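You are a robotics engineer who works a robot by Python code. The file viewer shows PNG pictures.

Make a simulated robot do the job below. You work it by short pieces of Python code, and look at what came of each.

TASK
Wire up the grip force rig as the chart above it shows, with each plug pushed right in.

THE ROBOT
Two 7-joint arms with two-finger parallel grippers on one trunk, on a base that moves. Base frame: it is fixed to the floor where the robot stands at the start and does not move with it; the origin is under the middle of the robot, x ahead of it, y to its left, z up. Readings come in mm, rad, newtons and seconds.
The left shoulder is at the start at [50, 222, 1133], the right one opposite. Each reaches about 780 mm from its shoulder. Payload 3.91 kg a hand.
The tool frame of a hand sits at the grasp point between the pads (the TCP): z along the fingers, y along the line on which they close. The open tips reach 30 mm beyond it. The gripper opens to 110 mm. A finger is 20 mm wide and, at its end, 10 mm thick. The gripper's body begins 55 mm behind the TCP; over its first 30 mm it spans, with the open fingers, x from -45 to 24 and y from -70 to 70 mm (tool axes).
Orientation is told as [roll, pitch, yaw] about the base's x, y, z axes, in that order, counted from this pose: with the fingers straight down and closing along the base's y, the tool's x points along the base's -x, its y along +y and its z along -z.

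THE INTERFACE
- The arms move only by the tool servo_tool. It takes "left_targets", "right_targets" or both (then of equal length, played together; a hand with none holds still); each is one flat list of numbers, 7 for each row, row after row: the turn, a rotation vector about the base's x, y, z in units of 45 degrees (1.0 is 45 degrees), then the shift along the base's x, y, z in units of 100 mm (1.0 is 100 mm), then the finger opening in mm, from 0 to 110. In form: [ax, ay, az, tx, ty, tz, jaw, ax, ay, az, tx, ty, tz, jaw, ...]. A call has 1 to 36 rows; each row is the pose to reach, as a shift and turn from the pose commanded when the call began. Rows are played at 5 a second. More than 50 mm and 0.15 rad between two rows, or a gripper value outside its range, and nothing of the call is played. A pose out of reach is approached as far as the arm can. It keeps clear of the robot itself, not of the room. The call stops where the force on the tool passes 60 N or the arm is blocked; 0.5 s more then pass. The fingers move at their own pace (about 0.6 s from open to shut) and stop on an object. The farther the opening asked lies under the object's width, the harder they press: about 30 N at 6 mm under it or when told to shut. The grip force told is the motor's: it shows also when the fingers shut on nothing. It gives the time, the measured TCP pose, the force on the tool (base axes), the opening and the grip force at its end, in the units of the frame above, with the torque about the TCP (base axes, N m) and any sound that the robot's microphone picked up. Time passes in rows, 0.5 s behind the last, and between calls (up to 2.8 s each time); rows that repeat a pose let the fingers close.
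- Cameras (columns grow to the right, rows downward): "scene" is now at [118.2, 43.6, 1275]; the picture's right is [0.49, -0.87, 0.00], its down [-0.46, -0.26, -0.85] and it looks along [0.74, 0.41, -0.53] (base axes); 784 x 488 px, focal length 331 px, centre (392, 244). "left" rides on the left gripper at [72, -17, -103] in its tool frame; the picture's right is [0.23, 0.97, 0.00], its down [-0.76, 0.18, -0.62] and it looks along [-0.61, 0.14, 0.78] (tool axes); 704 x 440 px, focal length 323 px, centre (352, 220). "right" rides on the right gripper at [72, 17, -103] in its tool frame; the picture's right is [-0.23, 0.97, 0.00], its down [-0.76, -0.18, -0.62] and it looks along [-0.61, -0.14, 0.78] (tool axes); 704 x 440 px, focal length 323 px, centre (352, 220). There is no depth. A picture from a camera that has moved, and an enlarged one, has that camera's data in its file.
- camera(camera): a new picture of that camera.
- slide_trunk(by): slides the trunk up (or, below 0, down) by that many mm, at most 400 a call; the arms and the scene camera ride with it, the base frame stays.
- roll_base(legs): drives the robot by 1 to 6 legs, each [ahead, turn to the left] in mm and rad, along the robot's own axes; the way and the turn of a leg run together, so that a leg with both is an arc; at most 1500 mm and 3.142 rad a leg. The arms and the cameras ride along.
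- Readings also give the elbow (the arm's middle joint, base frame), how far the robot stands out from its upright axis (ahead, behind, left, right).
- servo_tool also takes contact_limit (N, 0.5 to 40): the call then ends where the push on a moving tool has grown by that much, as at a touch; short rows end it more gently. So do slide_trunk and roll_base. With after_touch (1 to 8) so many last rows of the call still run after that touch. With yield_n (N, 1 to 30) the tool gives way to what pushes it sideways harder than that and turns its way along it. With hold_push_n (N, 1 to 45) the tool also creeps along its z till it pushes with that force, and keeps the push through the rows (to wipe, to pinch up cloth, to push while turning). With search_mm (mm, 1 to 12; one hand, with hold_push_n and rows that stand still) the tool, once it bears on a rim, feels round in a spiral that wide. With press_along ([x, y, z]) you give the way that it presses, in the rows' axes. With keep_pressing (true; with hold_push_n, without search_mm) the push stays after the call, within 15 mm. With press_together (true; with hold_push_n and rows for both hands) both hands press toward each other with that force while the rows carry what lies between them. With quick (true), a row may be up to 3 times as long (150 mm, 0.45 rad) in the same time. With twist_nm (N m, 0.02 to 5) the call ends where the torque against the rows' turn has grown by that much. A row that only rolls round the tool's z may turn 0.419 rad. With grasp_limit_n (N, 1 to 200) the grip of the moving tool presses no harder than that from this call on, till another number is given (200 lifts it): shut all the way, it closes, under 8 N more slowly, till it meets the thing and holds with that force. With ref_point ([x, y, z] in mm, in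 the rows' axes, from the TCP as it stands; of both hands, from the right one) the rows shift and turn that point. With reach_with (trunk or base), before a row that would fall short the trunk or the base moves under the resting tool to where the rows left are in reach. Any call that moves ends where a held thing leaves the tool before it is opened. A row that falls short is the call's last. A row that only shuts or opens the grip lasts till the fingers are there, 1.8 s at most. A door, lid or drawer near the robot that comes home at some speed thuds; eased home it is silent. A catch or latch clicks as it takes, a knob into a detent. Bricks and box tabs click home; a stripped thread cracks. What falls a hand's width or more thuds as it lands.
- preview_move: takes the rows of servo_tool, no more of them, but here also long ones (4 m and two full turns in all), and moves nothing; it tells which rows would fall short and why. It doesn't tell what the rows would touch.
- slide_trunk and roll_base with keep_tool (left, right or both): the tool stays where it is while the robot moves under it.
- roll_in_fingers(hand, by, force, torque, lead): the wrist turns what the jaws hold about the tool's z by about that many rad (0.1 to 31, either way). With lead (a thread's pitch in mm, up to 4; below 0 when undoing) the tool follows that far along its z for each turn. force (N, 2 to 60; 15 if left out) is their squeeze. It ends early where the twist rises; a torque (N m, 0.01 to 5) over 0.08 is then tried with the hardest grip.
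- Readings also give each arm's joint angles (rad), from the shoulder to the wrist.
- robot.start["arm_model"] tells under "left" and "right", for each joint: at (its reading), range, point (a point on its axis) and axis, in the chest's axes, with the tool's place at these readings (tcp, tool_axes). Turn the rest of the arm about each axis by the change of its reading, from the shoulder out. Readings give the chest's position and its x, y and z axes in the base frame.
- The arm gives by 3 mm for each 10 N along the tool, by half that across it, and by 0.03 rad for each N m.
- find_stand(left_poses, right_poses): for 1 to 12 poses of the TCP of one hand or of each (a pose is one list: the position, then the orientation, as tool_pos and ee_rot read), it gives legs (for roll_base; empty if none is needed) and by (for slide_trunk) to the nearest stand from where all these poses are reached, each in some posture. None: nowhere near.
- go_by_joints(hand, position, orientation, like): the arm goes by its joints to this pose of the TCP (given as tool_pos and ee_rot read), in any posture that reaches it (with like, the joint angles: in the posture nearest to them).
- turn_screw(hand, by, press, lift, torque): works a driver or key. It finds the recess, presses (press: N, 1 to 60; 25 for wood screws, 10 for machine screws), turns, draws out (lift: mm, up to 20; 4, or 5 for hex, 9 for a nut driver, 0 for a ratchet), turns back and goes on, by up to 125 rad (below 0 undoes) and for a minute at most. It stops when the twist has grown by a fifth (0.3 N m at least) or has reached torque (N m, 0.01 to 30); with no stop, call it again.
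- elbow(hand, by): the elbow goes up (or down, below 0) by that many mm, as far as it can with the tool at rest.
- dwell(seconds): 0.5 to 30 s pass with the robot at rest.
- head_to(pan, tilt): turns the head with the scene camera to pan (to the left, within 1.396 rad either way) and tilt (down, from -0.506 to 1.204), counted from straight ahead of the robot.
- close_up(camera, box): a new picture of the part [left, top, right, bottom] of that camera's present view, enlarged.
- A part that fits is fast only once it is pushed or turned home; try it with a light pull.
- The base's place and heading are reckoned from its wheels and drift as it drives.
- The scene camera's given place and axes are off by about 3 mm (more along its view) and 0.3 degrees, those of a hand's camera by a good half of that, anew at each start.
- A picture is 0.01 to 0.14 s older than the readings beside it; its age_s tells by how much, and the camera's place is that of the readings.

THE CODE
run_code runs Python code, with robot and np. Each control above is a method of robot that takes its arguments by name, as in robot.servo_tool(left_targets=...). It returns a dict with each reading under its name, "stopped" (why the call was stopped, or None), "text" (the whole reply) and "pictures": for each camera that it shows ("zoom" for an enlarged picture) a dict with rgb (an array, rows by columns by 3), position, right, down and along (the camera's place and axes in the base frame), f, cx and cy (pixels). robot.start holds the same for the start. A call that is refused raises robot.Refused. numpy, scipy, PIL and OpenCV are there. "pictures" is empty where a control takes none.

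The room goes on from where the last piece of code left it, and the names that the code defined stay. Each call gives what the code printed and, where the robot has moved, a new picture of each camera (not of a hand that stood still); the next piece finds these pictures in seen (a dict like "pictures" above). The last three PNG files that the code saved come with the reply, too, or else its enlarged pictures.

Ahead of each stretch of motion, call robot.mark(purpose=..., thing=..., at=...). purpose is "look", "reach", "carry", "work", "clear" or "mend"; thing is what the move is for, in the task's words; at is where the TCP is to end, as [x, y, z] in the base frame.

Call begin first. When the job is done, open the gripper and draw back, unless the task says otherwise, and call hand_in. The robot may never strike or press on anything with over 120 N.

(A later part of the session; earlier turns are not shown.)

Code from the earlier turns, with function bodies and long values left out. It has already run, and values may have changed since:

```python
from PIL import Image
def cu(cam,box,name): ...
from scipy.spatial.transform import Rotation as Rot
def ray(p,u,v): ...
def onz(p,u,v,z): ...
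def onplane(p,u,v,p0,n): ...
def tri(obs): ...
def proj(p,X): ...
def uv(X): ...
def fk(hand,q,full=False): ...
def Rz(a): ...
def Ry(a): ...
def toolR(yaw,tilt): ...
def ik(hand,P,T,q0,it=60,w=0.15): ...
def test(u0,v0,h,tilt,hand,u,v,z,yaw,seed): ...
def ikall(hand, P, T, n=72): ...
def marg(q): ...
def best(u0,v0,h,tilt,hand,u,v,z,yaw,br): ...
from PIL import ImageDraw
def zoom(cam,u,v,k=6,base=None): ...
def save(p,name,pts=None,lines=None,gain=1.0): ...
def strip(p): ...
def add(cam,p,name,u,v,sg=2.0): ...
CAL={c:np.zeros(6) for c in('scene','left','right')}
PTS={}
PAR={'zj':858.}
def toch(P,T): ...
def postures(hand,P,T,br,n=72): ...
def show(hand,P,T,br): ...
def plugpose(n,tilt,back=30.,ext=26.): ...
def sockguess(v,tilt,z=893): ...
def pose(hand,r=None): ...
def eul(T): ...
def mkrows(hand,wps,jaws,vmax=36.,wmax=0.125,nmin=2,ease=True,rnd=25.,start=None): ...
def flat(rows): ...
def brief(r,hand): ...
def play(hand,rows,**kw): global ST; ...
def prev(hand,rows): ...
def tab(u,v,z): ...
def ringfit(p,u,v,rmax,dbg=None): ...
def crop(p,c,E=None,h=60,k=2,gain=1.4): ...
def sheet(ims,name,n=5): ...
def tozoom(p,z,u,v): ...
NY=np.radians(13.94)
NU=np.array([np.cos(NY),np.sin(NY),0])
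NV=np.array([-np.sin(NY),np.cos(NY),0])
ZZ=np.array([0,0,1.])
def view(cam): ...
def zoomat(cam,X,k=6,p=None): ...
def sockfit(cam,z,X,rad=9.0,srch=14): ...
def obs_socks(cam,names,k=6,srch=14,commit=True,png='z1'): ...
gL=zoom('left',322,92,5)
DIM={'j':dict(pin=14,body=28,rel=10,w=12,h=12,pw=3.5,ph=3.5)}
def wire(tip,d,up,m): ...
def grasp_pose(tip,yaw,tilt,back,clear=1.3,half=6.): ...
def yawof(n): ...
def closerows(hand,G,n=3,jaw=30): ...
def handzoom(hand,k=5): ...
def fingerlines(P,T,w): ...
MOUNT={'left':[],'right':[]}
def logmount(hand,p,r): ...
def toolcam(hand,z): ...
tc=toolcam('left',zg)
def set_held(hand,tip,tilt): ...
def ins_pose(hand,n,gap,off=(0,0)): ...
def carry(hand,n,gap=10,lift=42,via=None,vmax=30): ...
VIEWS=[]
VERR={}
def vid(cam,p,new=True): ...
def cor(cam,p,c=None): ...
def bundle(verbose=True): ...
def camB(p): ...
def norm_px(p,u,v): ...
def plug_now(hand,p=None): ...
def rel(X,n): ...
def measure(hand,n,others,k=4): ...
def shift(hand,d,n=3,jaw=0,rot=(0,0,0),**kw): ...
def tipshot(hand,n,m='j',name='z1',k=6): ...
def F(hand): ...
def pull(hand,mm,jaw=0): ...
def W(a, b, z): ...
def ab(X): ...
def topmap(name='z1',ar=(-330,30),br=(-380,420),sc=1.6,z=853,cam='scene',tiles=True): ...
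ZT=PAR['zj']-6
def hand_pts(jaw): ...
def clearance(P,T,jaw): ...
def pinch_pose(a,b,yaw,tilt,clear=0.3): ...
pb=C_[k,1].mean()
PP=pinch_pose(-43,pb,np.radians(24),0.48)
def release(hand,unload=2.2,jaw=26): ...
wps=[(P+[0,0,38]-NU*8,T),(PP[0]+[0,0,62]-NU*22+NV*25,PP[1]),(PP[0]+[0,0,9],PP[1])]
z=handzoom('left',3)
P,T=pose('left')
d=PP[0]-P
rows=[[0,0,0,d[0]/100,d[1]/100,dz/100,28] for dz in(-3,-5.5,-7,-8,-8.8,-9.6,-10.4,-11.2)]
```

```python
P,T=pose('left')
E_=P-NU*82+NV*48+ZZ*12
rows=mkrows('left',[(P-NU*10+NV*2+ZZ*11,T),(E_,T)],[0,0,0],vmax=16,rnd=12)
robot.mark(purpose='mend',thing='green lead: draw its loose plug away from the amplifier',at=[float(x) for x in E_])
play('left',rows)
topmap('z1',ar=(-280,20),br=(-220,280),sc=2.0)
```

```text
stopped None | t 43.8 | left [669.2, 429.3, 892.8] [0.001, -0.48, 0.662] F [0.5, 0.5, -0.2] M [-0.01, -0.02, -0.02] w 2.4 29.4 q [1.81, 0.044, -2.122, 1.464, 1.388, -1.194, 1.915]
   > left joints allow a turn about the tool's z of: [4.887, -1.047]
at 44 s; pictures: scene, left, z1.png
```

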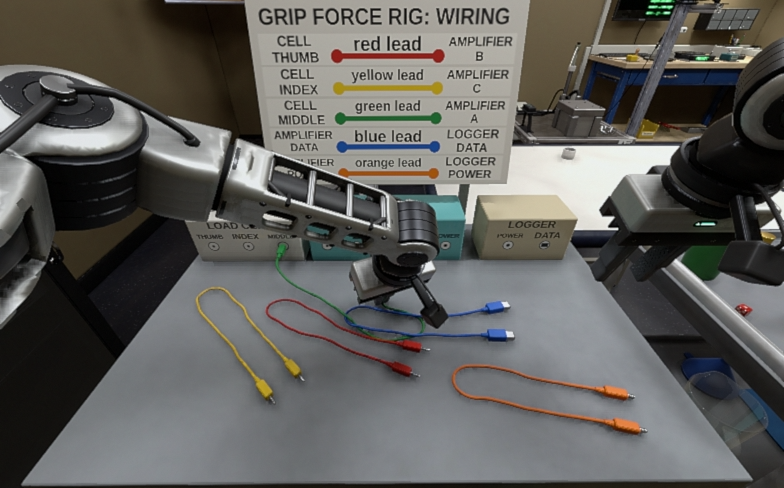

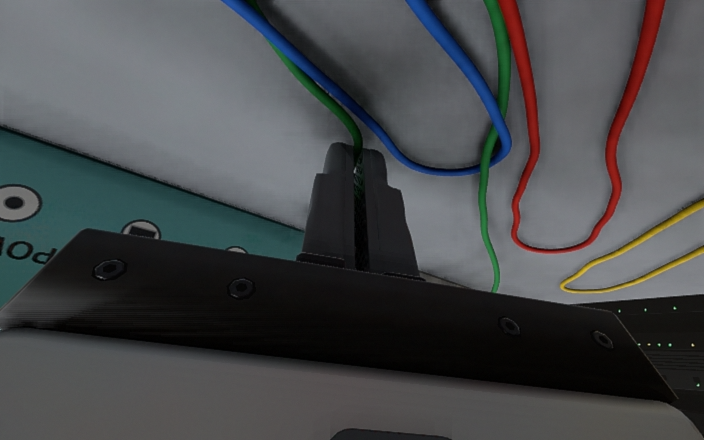

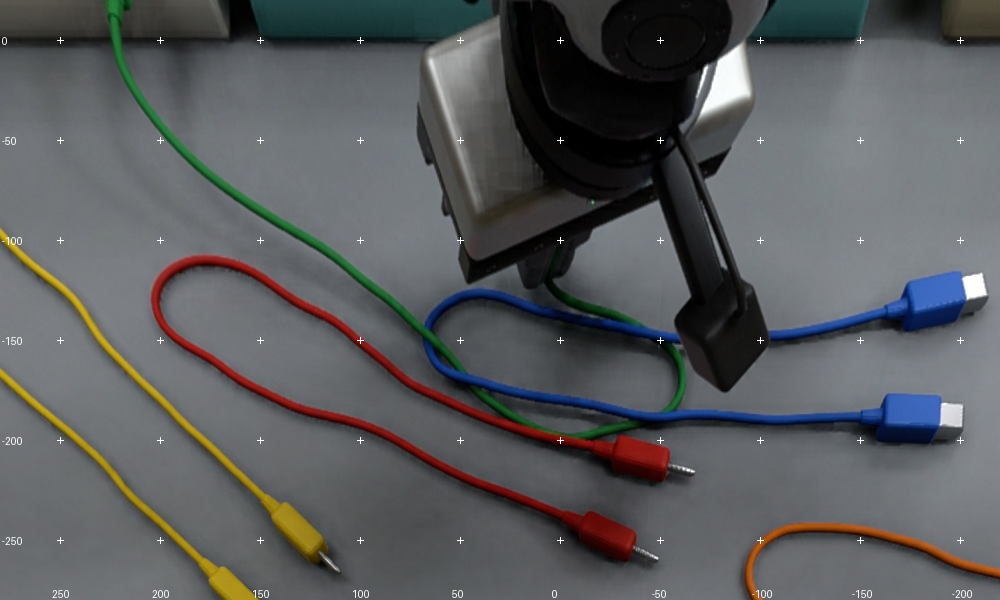

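```python
zr=zoomat('right',W(-60,30,857),3);save(zr,'z1',gain=1.3)
save(handzoom('left',4),'z2',gain=1.8)
```

```text
at 44 s; pictures: z1.png, z2.png
```

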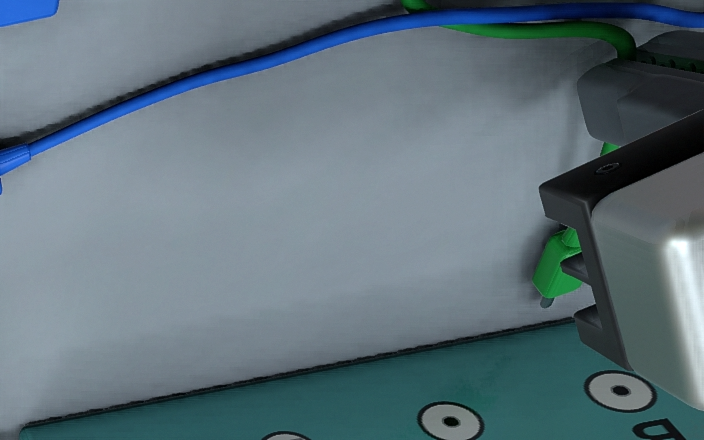

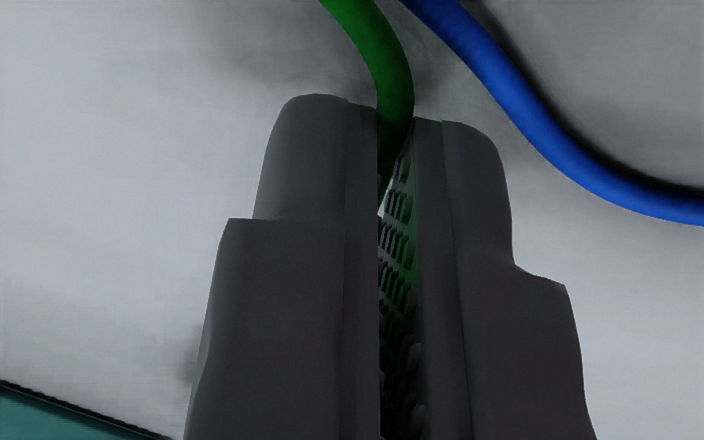

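```python
pc=cor('right',zr)
t=onz(pc,545,306,PAR['zj']);e=onz(pc,571,237,PAR['zj']);print(ab(t),ab(e),ab(onz(pc,610,148,ZT+8)))
d=ab(t)-ab(e);print(np.degrees(np.arctan2(d[1],d[0])))
for tl in(.3,.4):
  G=grasp_pose(t,NY+np.arctan2(d[1],d[0]),tl,29);print(clearance(*G,28),marg(postures('left',*G,-1)).max())
```

```text
[-16.45  41.84 856.63] [-51.47  33.37 856.63] [-91.1   23.85 858.63]
13.5863634680354
(10.3008256398674, 1.2999999999999545) 0.5270863949710853
(19.778897888729453, 1.2999999999998408) 0.5641964430410811
at 44 s; pictures: none, as the robot has not moved
```

```python
G=grasp_pose(t,NY+np.radians(15),0.42,29)
play('left',[[0,0,0,0,0,-0.05,0],[0,0,0,0,0,-0.08,0],[0,0,0,0,0,-0.08,30]])
robot.mark(purpose='reach',thing='green lead, second plug',at=[float(x) for x in G[0]])
P,T=pose('left')
rows=mkrows('left',[(P+ZZ*10+NU*8,T),(G[0]+ZZ*14-NU*4,G[1])],[30,30,30],vmax=22,rnd=12)
play('left',rows)
z=handzoom('left',3);save(z,'z1',gain=1.5);zg2=z
```

```text
stopped None | t 44.7 | left [668.9, 429.2, 883.7] [0.002, -0.481, 0.664] F [-0.5, 0.2, 0.4] M [-0.01, -0.01, 0.01] w 30.3 0.1 q [1.794, 0.04, -2.129, 1.457, 1.374, -1.185, 1.922]
   > left joints allow a turn about the tool's z of: [4.887, -1.047]
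stopped None | t 46.4 | left [733.4, 474.9, 898.4] [0.004, -0.421, 0.505] F [-0.8, -0.6, -0.7] M [0.0, 0.02, 0.01] w 30.3 0.1 q [1.724, 0.094, -2.07, 1.161, 1.477, -1.1, 1.415]
   > left joints allow a turn about the tool's z of: [4.363, -1.571]
at 46 s; pictures: scene, left, z1.png
```

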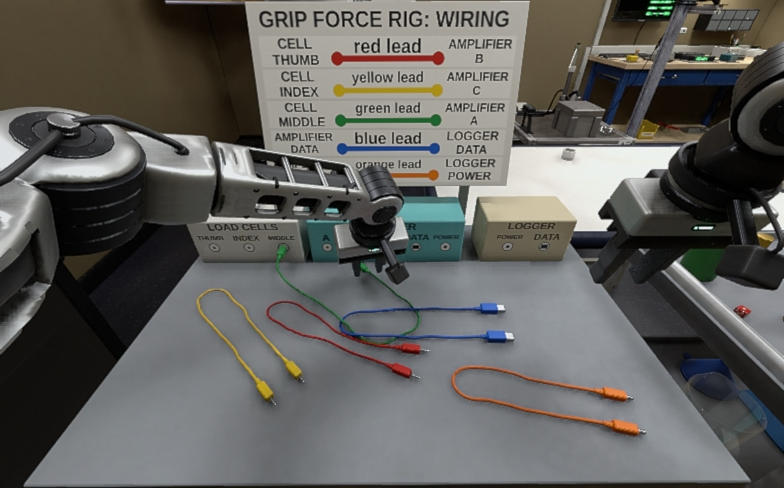

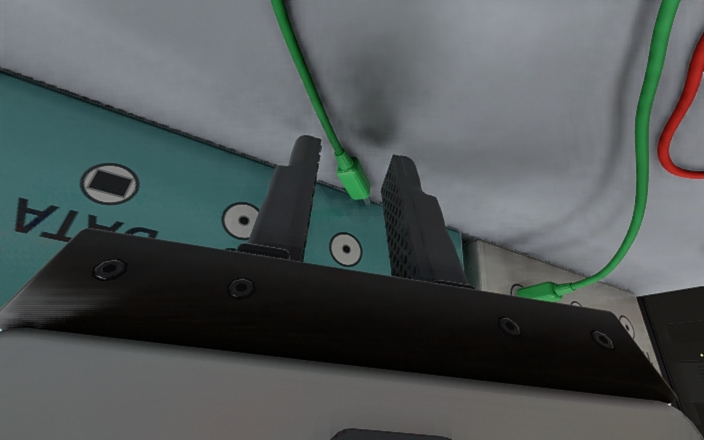

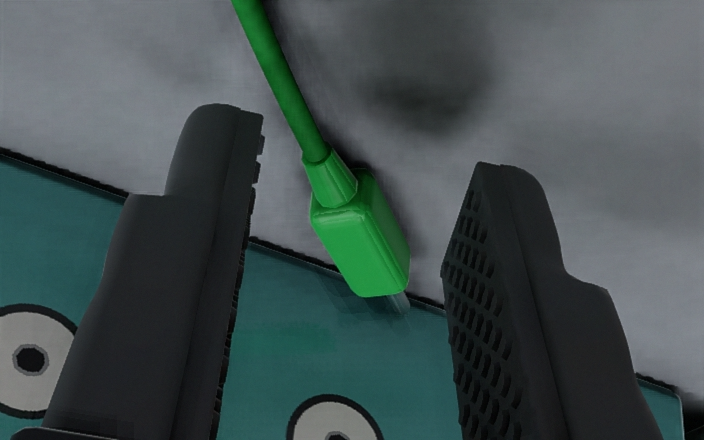

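```python
obs_socks('left',['D','C','B'],k=4,srch=18,png='z0');bundle(False)
z=handzoom('left',3);pc=cor('left',z)
t=onz(pc,405,311,PAR['zj']);e=onz(pc,316,156,PAR['zj']);d=ab(t)-ab(e);print(ab(t),ab(e),np.linalg.norm(d),np.degrees(np.arctan2(d[1],d[0])))
save(pc,'z1',lines=wire(t,t-e,ZZ,DIM['j']),gain=1.4)
c=t+(e-t)/np.linalg.norm(e-t)*28;print(ab(c))
for yw in(15,20,25):
  for tl in(.48,.55,.62):
    dd=np.array([np.cos(NY+np.radians(yw)),np.sin(NY+np.radians(yw)),0])
    G=grasp_pose(c+dd*26,NY+np.radians(yw),tl,29,clear=0.6);print(yw,tl,np.round(clearance(*G,28),1),round(marg(postures('left',*G,-1)).max(),2))
```

```text
left D shift [-5.68 -2.15] pts 80 scale 0.013
left C shift [-1.5  -1.19] pts 64 scale 0.01
left B shift [ 2.01 -0.33] pts 88 scale 0.016
[ -1.34  70.22 856.48] [-36.27  32.9  856.48] 51.10800528182155 46.89428934415383
[-20.48  49.78 856.48]
15 0.48 [4.4 0.5] 0.57
15 0.55 [8.8 0.5] 0.59
15 0.62 [9.6 0.5] 0.6
20 0.48 [1.3 0.5] 0.53
20 0.55 [5.2 0.5] 0.55
20 0.62 [7.7 0.5] 0.56
25 0.48 [0.6 0.5] 0.5
25 0.55 [1.7 0.5] 0.51
25 0.62 [5.7 0.5] 0.52
at 46 s; pictures: z0.png, z1.png
```

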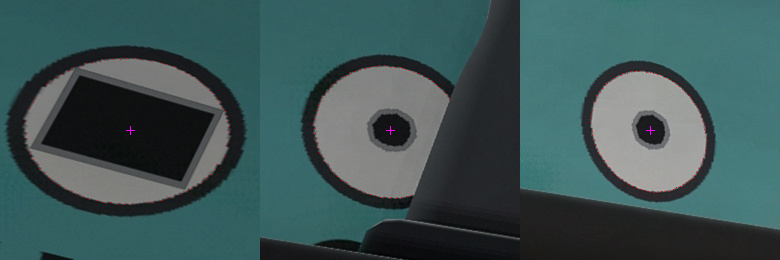

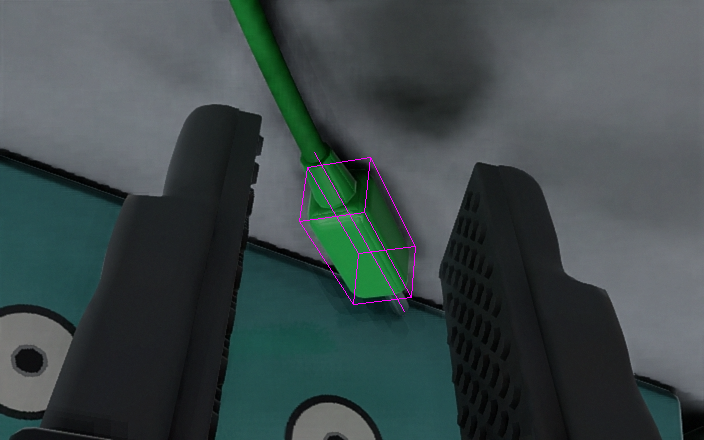

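```python
def campose(hand):
    """TCP pose worked out from the hand camera's fitted place"""
    pc=cor(hand,view(hand));tc=strip(view(hand))
    tc['position']=np.mean([m[0] for m in MOUNT[hand]],0);B=Rot.from_matrix([m[1] for m in MOUNT[hand]]).mean().as_matrix();tc['right'],tc['down'],tc['along']=B.T
    tcc=cor(hand,tc,CAL[hand]+(TOOLV[hand]() if hand in TOOLV else 0))
    T=camB(pc)@camB(tcc).T;return pc['position']-T@tcc['position'],T
iv=[i for i,v in enumerate(VIEWS) if v[0]=='left' and v[1][2]<0][0]
TOOLV={'left':lambda:VERR[iv]}
def campose(hand):
    pc=cor(hand,view(hand))
    if hand=='left': tcc=cor('left',tc)
    else: tcc=cor('right',tcR)
    T=camB(pc)@camB(tcc).T;return pc['position']-T@tcc['position'],T
Pc,Tc=campose('left');print(Pc,pose('left')[0],np.array(eul(Tc)).round(4).tolist())
yw=NY+np.radians(22);dd=np.array([np.cos(yw),np.sin(yw),0])
G=grasp_pose(c+dd*26.5,yw,0.6,29,clear=0.7);print(G[0],clearance(*G,30))
rows=mkrows('left',[(G[0]+ZZ*13-NU*2,G[1]),(G[0]+ZZ*3,G[1])],[30,30,30],vmax=12,wmax=0.08,rnd=4,start=(Pc,Tc))
for r_ in rows: print(np.round(clearance(Pc+r_[3:6]*100,Rot.from_rotvec(r_[:3]*np.pi/4).as_matrix()@Tc,30),1),end='')
robot.mark(purpose='reach',thing='green lead, second plug',at=[float(x) for x in G[0]])
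play('left',rows,contact_limit=5)
obs_socks('left',['D','C','B'],k=4,srch=18,png='z0');bundle(False)
Pc,Tc=campose('left');print(Pc-G[0],np.array(eul(Tc)).round(4).tolist())
z=handzoom('left',3);save(cor('left',z),'z1',lines=wire(t,t-e,ZZ,DIM['j']),gain=1.4)
```

```text
[733.87 474.72 898.38] [733.4 474.9 898.4] [0.0073, -0.4199, 0.5054]
[751.23 489.26 881.59] (5.996514868089216, 0.5523182598159337)
[26.2 15.7][23. 15.][15.6 14.2][ 8.3 12.7][6.6 6.5][6.  3.6]stopped None | t 48.3 | left [751.4, 489.0, 884.1] [-0.011, -0.597, 0.634] F [-0.1, 0.0, 0.5] M [0.01, 0.03, 0.03] w 30.3 0.1 q [1.717, 0.035, -2.183, 1.143, 1.316, -1.058, 1.681]
   > left joints allow a turn about the tool's z of: [4.712, -1.396]
left D shift [-19.32 -14.57] pts 63 scale 0.008
left C shift [-12.72 -10.42] pts 84 scale 0.01
left B shift [-9.03 -8.03] pts 87 scale 0.013
[-0.66  0.07  2.41] [-0.0082, -0.5974, 0.6325]
at 48 s; pictures: scene, left, z0.png, z1.png
```

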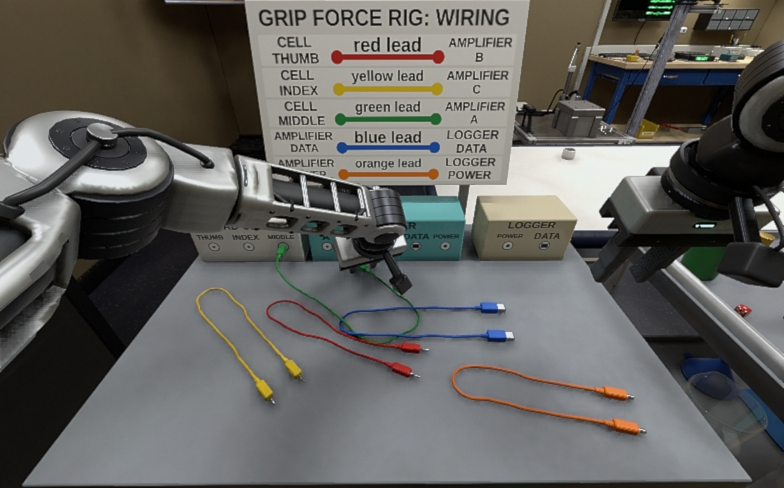

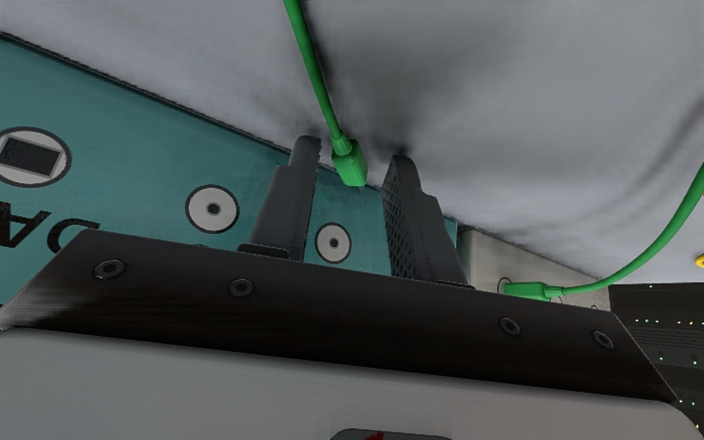

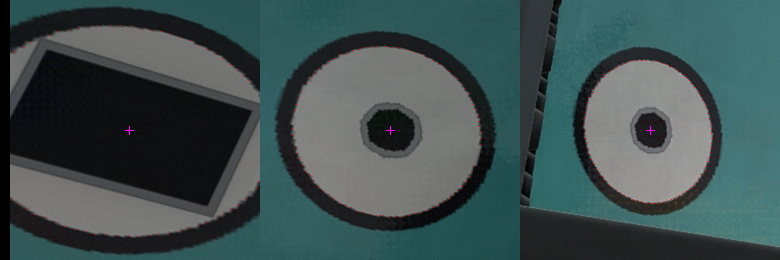

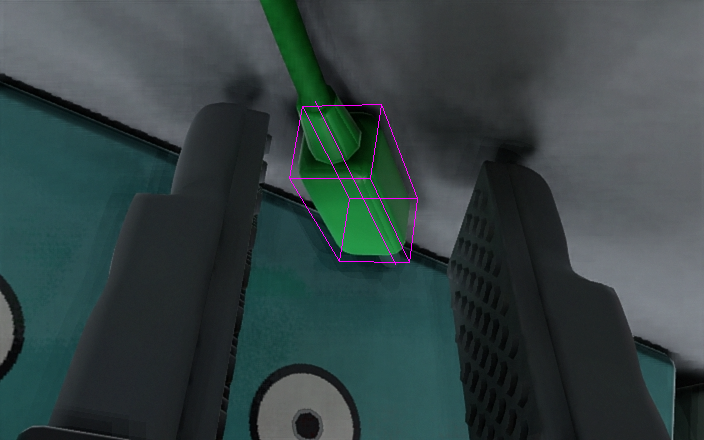

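```python
dz=-0.022
b1=-NU*0.06;b2=-NU*0.12
play('left',[[0,0,0,0,0,dz,30],[0,0,0,0,0,dz,0],[0,0,0,b1[0],b1[1],dz,0],[0,0,0,b2[0],b2[1],dz,0]],grasp_limit_n=4)
play('left',[[0,0,0,0,0,0,0]],grasp_limit_n=200)
obs_socks('left',['C','B'],k=4,srch=22,png='z0');bundle(False)
z=handzoom('left',5);save(z,'z1',gain=1.7);zg=z
```

```text
stopped None | t 51.2 | left [738.6, 485.4, 881.2] [-0.003, -0.604, 0.63] F [-0.9, 0.0, -0.8] M [0.0, -0.02, -0.01] w 11.7 2.3 q [1.73, 0.051, -2.187, 1.216, 1.285, -1.073, 1.737]
   > left joints allow a turn about the tool's z of: [4.712, -2.269]
stopped None | t 51.4 | left [738.5, 485.4, 881.3] [-0.003, -0.604, 0.63] F [0.5, 0.7, 0.5] M [0.01, 0.04, 0.01] w 11.1 30.3 q [1.73, 0.051, -2.187, 1.216, 1.285, -1.072, 1.737]
   > left joints allow a turn about the tool's z of: [4.712, -2.269]
left C shift [-1.06  2.02] pts 84 scale -0.0
left B shift [ 6.02 -5.3 ] pts 17 scale 0.001
at 51 s; pictures: scene, left, z0.png, z1.png
```

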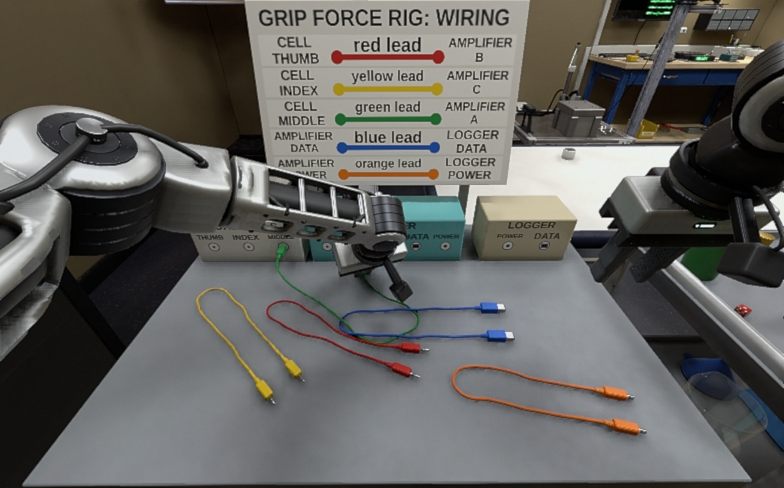

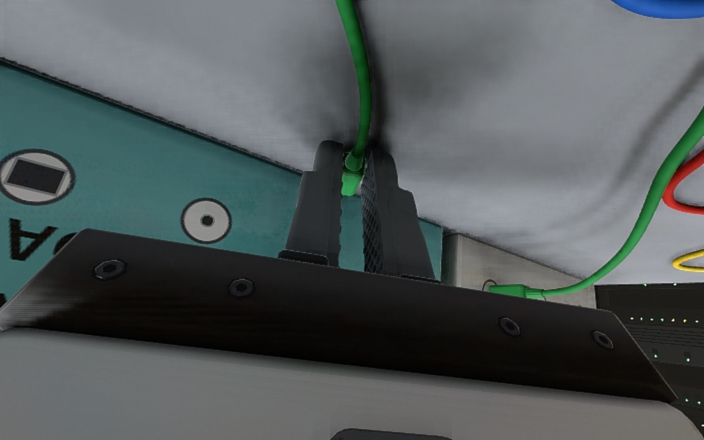

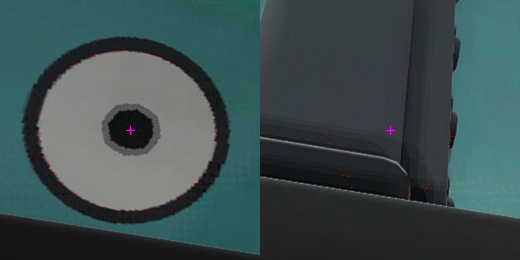

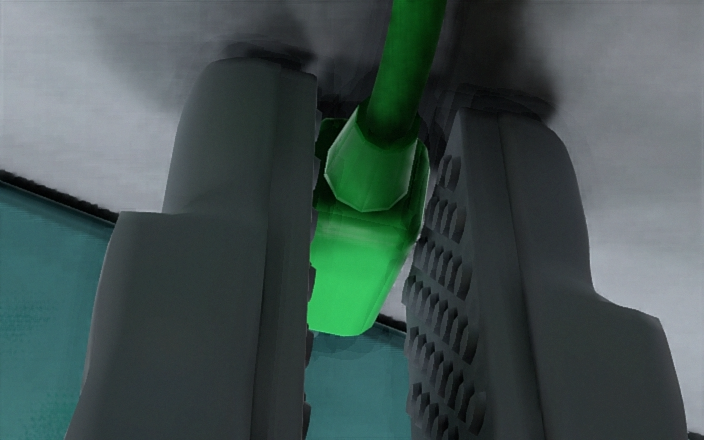

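```python
obs_socks('left',['D'],k=3,srch=18,png='z0');bundle(False)
pc=cor('left',zg);Pc,Tc=campose('left')
dh=-Tc[:,0].copy();dh[2]=0;dh/=np.linalg.norm(dh)
e=onz(pc,391,120,PAR['zj']);t=e+dh*52
print('end',Tc.T@(e-Pc),'tip',Tc.T@(t-Pc),ab(t))
ftc=Pc+Tc[:,2]*30;print('back',(t-ftc)@dh,'tip centre height',ftc[2]-ZT)
save(pc,'z1',lines=wire(t,dh,ZZ,DIM['j'])+fingerlines(Pc,Tc,11.1),gain=1.7)
save(zoomat('scene',t-dh*30,6),'z2',gain=1.6)
zr=zoomat('right',t-dh*30,6);save(cor('right',zr),'z3',lines=wire(t,dh,ZZ,DIM['j']),gain=1.4)
```

```text
left D shift [3.71 0.77] pts 85 scale -0.004
end [10.26  0.21 23.73] tip [-32.59   0.28  53.19] [  1.05  64.2  856.24]
back 39.99144991595469 tip centre height 6.251329635679781
at 51 s; pictures: z1.png, z2.png, z3.png
```

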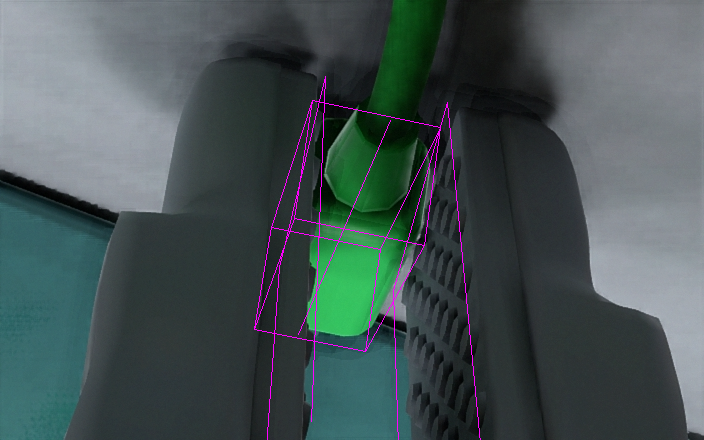

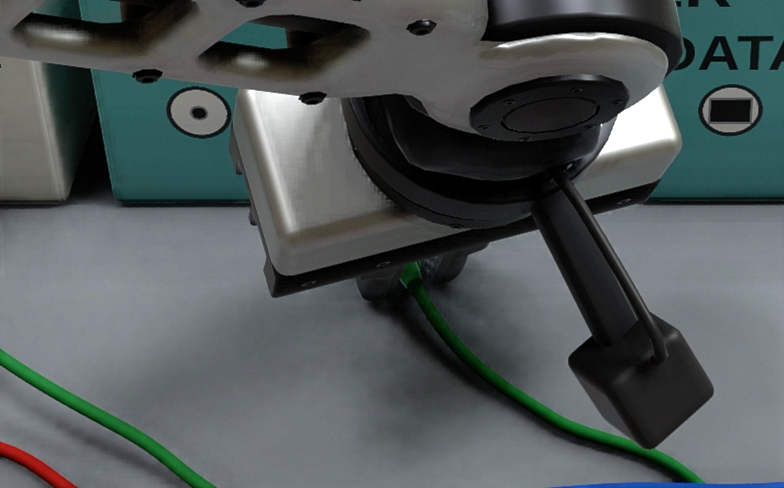

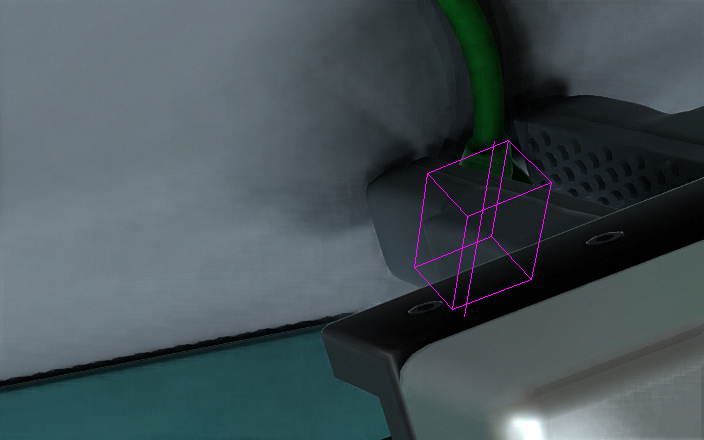

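```python
f_=dh*0.11
print(clearance(Pc+dh*11,Tc,16))
robot.mark(purpose='mend',thing='green lead, second plug: grip its middle',at=[float(x) for x in Pc+dh*11])
play('left',[[0,0,0,0,0,0,15.5],[0,0,0,f_[0]/2,f_[1]/2,0,15.5],[0,0,0,f_[0],f_[1],0,15.5],[0,0,0,f_[0],f_[1],0,15.5]])
play('left',[[0,0,0,0,0,0,0]])
obs_socks('left',['D','C'],k=3,srch=18,png='z0');bundle(False)
z=handzoom('left',5);save(z,'z1',gain=1.7);zg=z
```

```text
(10.093669041159272, 0.5519930553404038)
stopped None | t 53.7 | left [747.0, 492.7, 883.9] [-0.003, -0.606, 0.628] F [-4.2, -0.4, 4.2] M [0.02, -0.01, 0.17] w 15.9 6.6 q [1.717, 0.052, -2.18, 1.175, 1.288, -1.063, 1.696]
   > left joints allow a turn about the tool's z of: [4.712, -1.396]
stopped None | t 54.4 | left [745.0, 491.9, 888.6] [-0.006, -0.611, 0.632] F [-5.3, -0.4, 11.1] M [0.07, 0.0, 0.03] w 0.0 23.6 q [1.726, 0.054, -2.175, 1.182, 1.286, -1.072, 1.702]
   > left joints allow a turn about the tool's z of: [4.712, -1.396]
left D shift [ -3.5  -10.36] pts 57 scale 0.009
left C shift [ 0.69 -7.03] pts 84 scale 0.009
at 54 s; pictures: scene, left, z0.png, z1.png
```

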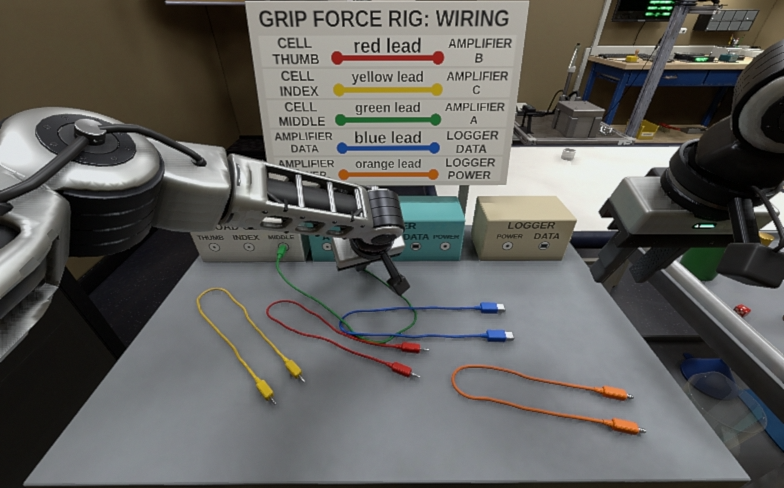

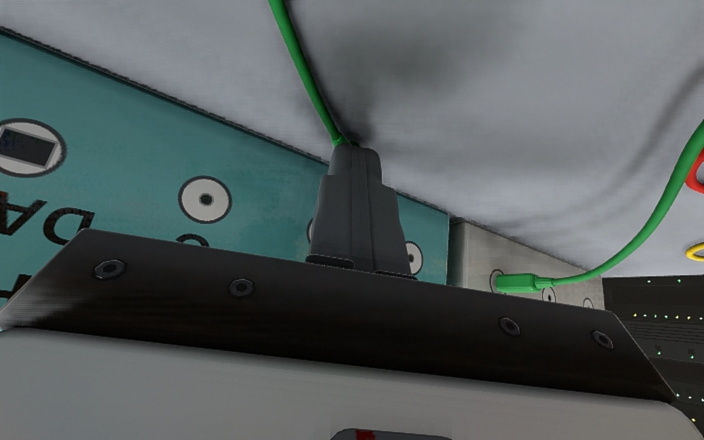

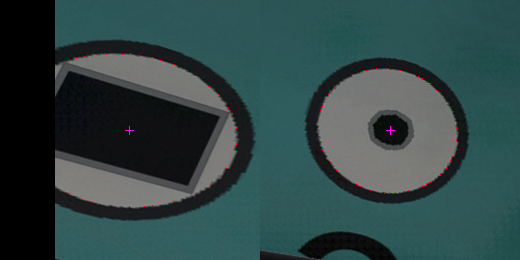

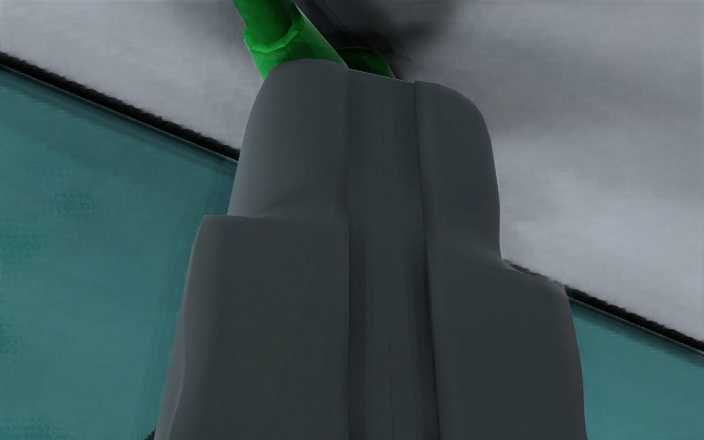

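```python
robot.mark(purpose='mend',thing='green lead, second plug: lift off it',at=[float(x) for x in pose('left')[0]+ZZ*12])
b_=-NU*0.04
play('left',[[0,0,0,b_[0]/2,b_[1]/2,0.12,0],[0,0,0,b_[0],b_[1],0.18,32],[0,0,0,b_[0],b_[1],0.18,32]])
obs_socks('left',['D','C','B'],k=3,srch=18,png='z0');bundle(False)
z=handzoom('left',3);save(z,'z1',gain=1.5)
```

```text
stopped None | t 55.2 | left [746.0, 490.6, 898.4] [-0.002, -0.601, 0.628] F [0.4, -0.7, -0.1] M [0.0, 0.01, -0.02] w 31.7 0.1 q [1.751, 0.07, -2.155, 1.208, 1.302, -1.093, 1.688]
   > left joints allow a turn about the tool's z of: [4.712, -1.396]
left D shift [10.52 -2.44] pts 83 scale -0.001
left C shift [ 6.97 -2.  ] pts 89 scale 0.002
left B shift [ 5.   -1.68] pts 90 scale 0.008
at 55 s; pictures: scene, left, z0.png, z1.png
```

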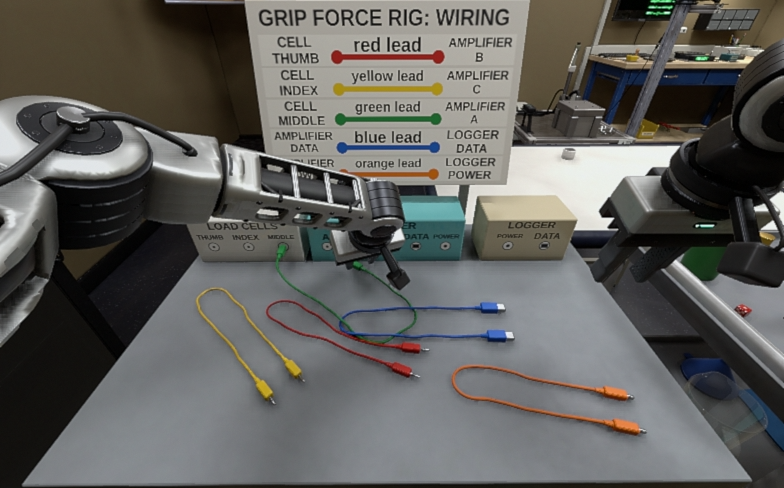

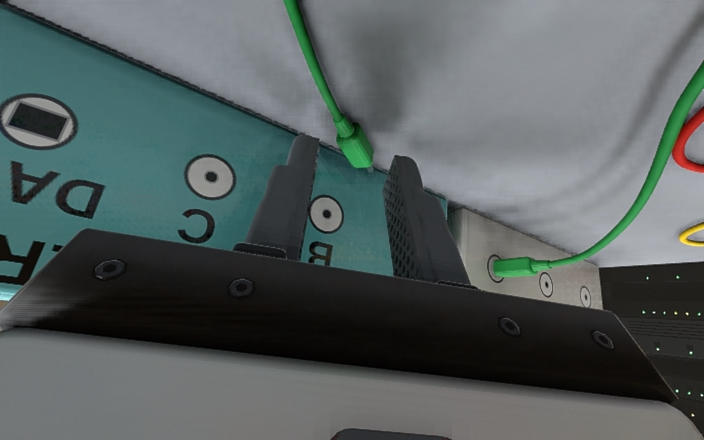

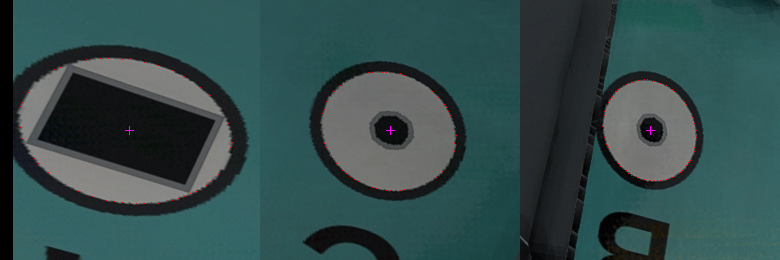

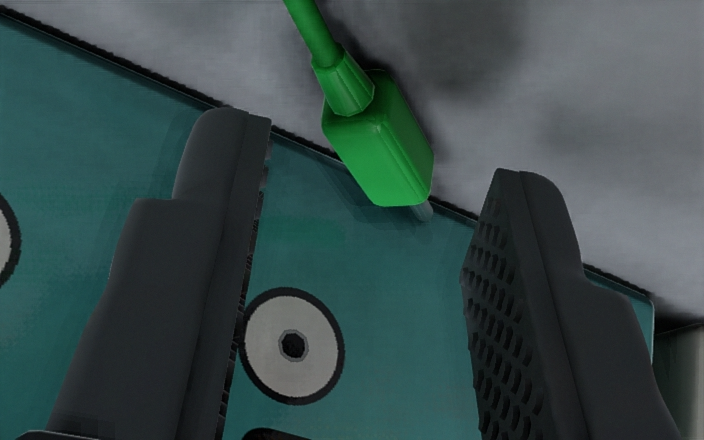

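```python
pc=cor('left',z);Pc,Tc=campose('left')
t=onz(pc,428,216,PAR['zj']);e=onz(pc,327,54,PAR['zj']);d=ab(t)-ab(e);print(ab(t),ab(e),np.linalg.norm(d),np.degrees(np.arctan2(d[1],d[0])))
dp=(t-e)/np.linalg.norm(t-e);c=e+dp*24
yw=NY+np.radians(23);dd=np.array([np.cos(yw),np.sin(yw),0]);ll=np.cross(ZZ,dd)
G=grasp_pose(c+dd*27.5-ll*0.5,yw,0.6,29,clear=0.5);print(G[0],G[0]-Pc,clearance(*G,31))
```

```text
[ -1.58  81.8  855.88] [-32.74  40.27 855.88] 51.91593633359019 53.11694686996346
[752.71 499.28 880.78] [  8.61   7.58 -18.52] (2.0490047874903627, -0.2566693616770408)
at 55 s; pictures: none, as the robot has not moved
```

```python
G=grasp_pose(c+dd*25-ll*1.5,yw,0.6,29,clear=0.9);print(G[0]-Pc,clearance(*G,31.7))
rows=mkrows('left',[(G[0]+ZZ*14,G[1]),(G[0]+ZZ*1.5,G[1])],[32,32,32],vmax=6,rnd=3,start=(Pc,Tc))
robot.mark(purpose='mend',thing='green lead, second plug: grip again',at=[float(x) for x in G[0]])
play('left',rows,contact_limit=4)
obs_socks('left',['D','C','B'],k=3,srch=18,png='z0');bundle(False)
Pc,Tc=campose('left');print(Pc-G[0],clearance(Pc,Tc,32))
z=handzoom('left',3);save(cor('left',z),'z1',lines=wire(t,t-e,ZZ,DIM['j']),gain=1.4)
```

```text
[  7.     5.11 -18.12] (4.074680398662645, 0.14333063832293647)
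stopped None | t 56.9 | left [750.0, 497.0, 882.8] [-0.006, -0.602, 0.643] F [0.5, 0.0, -0.2] M [-0.02, 0.01, -0.03] w 31.7 0.1 q [1.71, 0.047, -2.182, 1.145, 1.3, -1.063, 1.686]
   > left joints allow a turn about the tool's z of: [4.712, -1.396]
left D shift [13.14 -2.36] pts 41 scale -0.007
left C shift [ 6.68 -2.68] pts 86 scale -0.003
left B shift [ 3.45 -2.64] pts 90 scale 0.004
[-0.82 -0.56  1.93] (4.994386713439473, 2.0297366383422286)
at 57 s; pictures: scene, left, z0.png, z1.png
```

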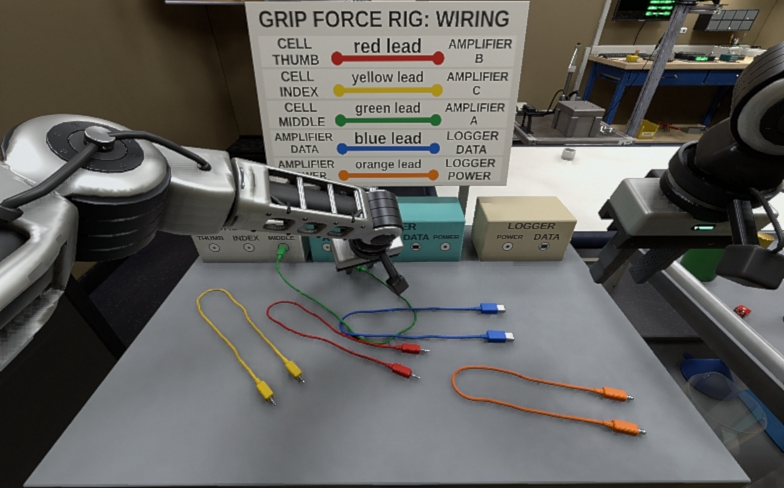

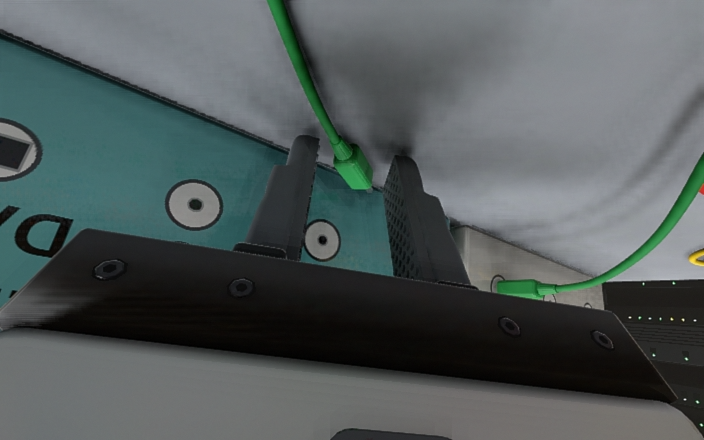

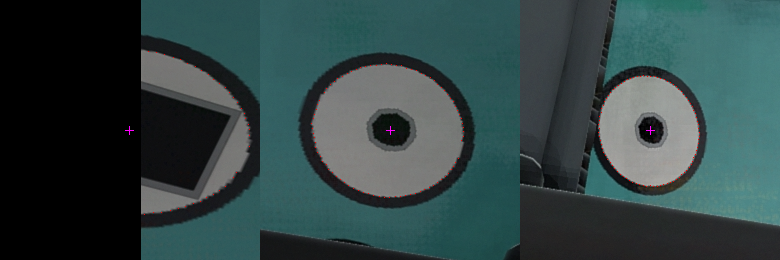

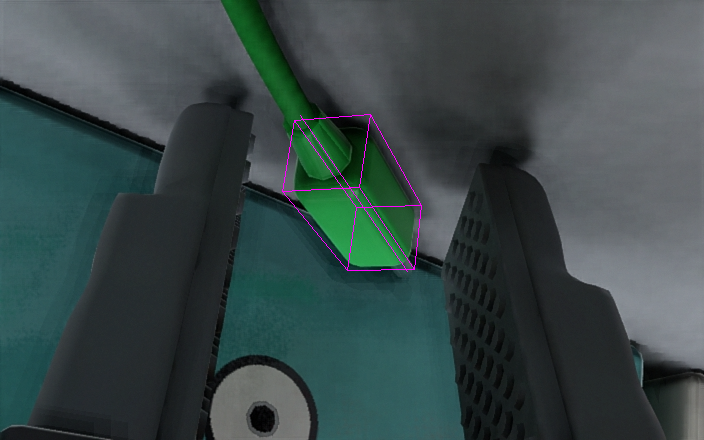

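```python
dz=-0.02
rows=[[0,0,0,0.004,0.003,dz,32],[0,0,0,0.004,0.003,dz,0]]+[[0,0,0,-NU[0]*k,-NU[1]*k,dz,0] for k in(0.03,0.06,0.08,0.10)]
play('left',rows,grasp_limit_n=5)
z=handzoom('left',5);save(z,'z1',gain=1.7)
```

```text
stopped None | t 59.9 | left [740.4, 494.0, 882.8] [-0.008, -0.595, 0.653] F [-1.6, 0.2, 0.6] M [0.01, 0.02, 0.07] w 12.9 4.2 q [1.719, 0.065, -2.176, 1.197, 1.29, -1.077, 1.724]
   > left joints allow a turn about the tool's z of: [4.712, -1.396]
at 60 s; pictures: scene, left, z1.png
```

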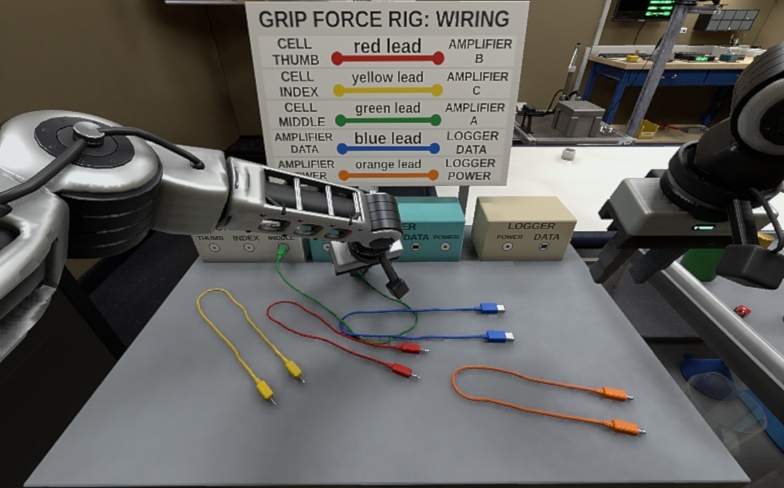

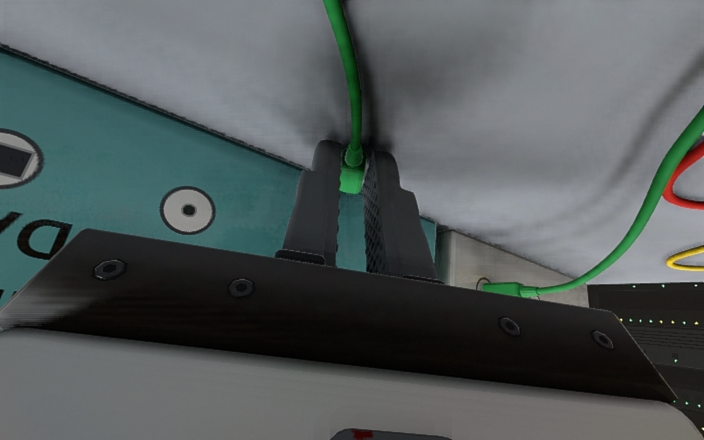

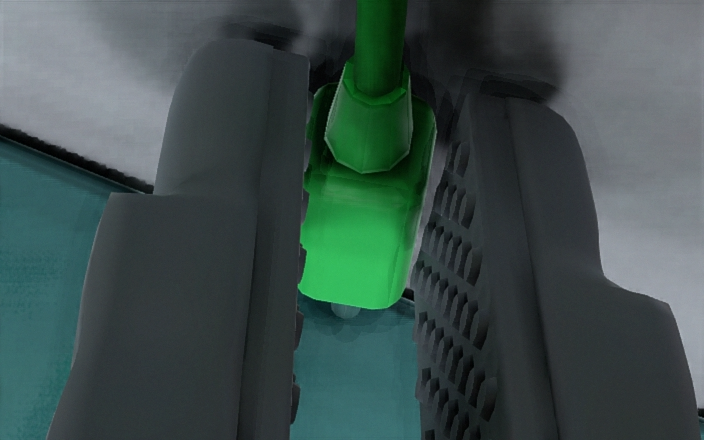

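```python
k=0.03
play('left',[[0,0,0,-NU[0]*k,-NU[1]*k,0,0],[0,0,0,-NU[0]*k,-NU[1]*k,0,0]],grasp_limit_n=200)
obs_socks('left',['D','C'],k=3,srch=18,png='z0');bundle(False)
zg=handzoom('left',5);save(zg,'z1',gain=1.7)
```

```text
stopped None | t 60.8 | left [738.5, 491.3, 881.5] [-0.009, -0.598, 0.652] F [0.2, 0.4, 0.4] M [-0.04, 0.0, 0.01] w 11.1 27.1 q [1.724, 0.068, -2.178, 1.218, 1.278, -1.079, 1.744]
   > left joints allow a turn about the tool's z of: [4.712, -2.269]
left D shift [-3.15  7.93] pts 46 scale 0.003
left C shift [-2.47  6.81] pts 87 scale 0.007
at 61 s; pictures: scene, z0.png, z1.png
```

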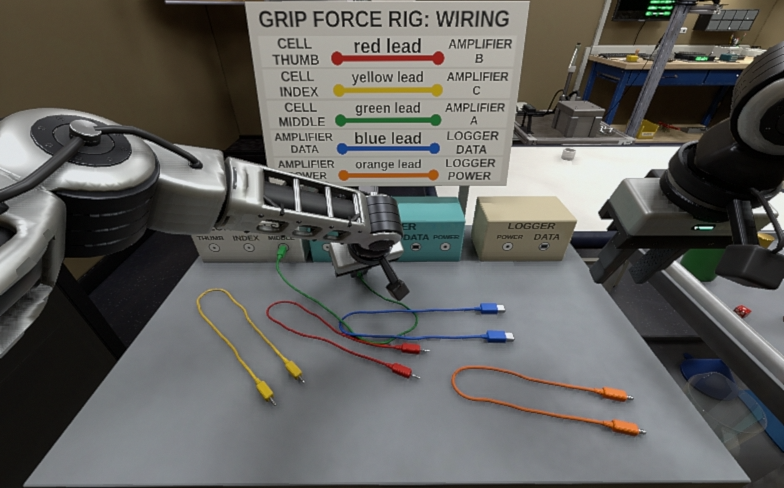

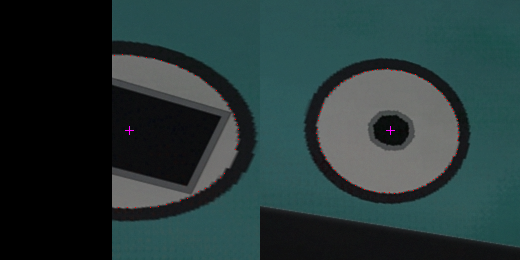

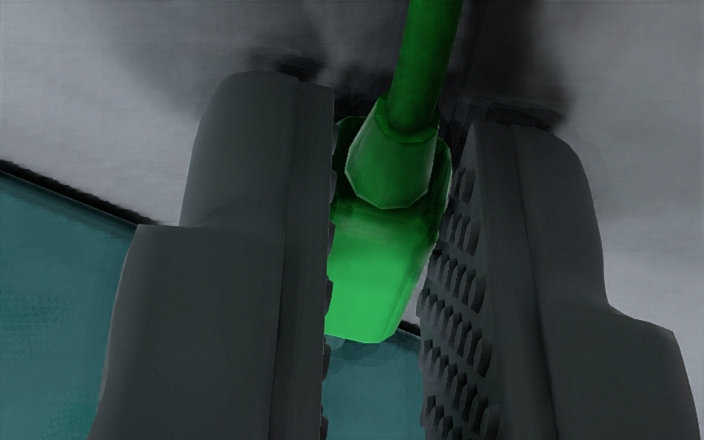

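```python
from scipy.spatial import ConvexHull
DIM['j'].update(r=2.0,r0=4.0,r1=2.75)
def outline(p,tip,d,m,up=ZZ):
    d=d/np.linalg.norm(d);l=np.cross(up,d);l/=np.linalg.norm(l);up=np.cross(d,l)
    sph=Rot.random(150,random_state=1).apply([1,0,0]);an=np.linspace(0,2*np.pi,40);ring=np.outer(np.cos(an),l)+np.outer(np.sin(an),up)
    r_=m['r'];parts=[]
    parts.append(np.vstack([tip-d*x+l*y*(m['w']/2-r_)+up*z_*(m['h']/2-r_)+sph*r_ for x in(m['pin']+r_,m['pin']+m['body']-r_) for y in(-1,1) for z_ in(-1,1)]))
    x0=m['pin']+m['body']
    parts.append(tip-d*x0+ring*m['r0']);parts.append(tip-d*(x0+m['rel'])+ring*m['r1'])
    if m['pw']<7: parts.append(np.vstack([tip+ring*m['pw']*.22,tip-d*1.5+ring*m['pw']/2,tip-d*m['pin']+ring*m['pw']/2]))
    else: parts.append(np.array([tip-d*x+l*y*(m['pw']/2-c_)+up*z_*(m['ph']/2-c_) for x,c_ in((0,1.2),(1.5,0),(m['pin'],0)) for y in(-1,1) for z_ in(-1,1)]))
    out=[]
    for X in parts:
        q=(X-p['position'])@camB(p);u=np.c_[p['cx']+p['f']*q[:,0]/q[:,2],p['cy']+p['f']*q[:,1]/q[:,2]];out.append(u[ConvexHull(u).vertices])
    return out
def draw(p,name,outs,gain=1.6,pts=None):
    im=Image.fromarray(np.clip(np.array(p['rgb'],float)*gain,0,255).astype(np.uint8));dr=ImageDraw.Draw(im)
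    for o in outs: dr.line([tuple(x) for x in np.vstack([o,o[:1]])],fill=(255,0,255))
    for X in (pts or []):
        u,v=proj(p,X);dr.line([u-5,v,u+5,v],fill=(0,255,255));dr.line([u,v-5,u,v+5],fill=(0,255,255))
    if name: im.save(name+'.png')
    return im
pc=cor('left',gL);draw(pc,'z2',sum([outline(pc,PTS[n+'t'],PTS[n+'t']-PTS[n+'e'],DIM['j']) for n in('g1','g2')],[]))
pc=cor('left',zg);Pc,Tc=campose('left');dh=-Tc[:,0].copy();dh[2]=0;dh/=np.linalg.norm(dh)
e=onz(pc,411,118,PAR['zj']);t=onz(pc,331,338,PAR['zj']);print(np.linalg.norm(t-e),Tc.T@(e-Pc),Tc.T@(t-Pc),ab(t),ab(e+dh*52))
draw(pc,'z1',outline(pc,e+dh*52,dh,DIM['j']));None
```

```text
50.96684804060714 [11.37  0.33 24.4 ] [-30.72   1.86  53.1 ] [ -0.4   72.78 856.03] [  1.08  71.99 856.03]
at 61 s; pictures: z2.png, z1.png
```

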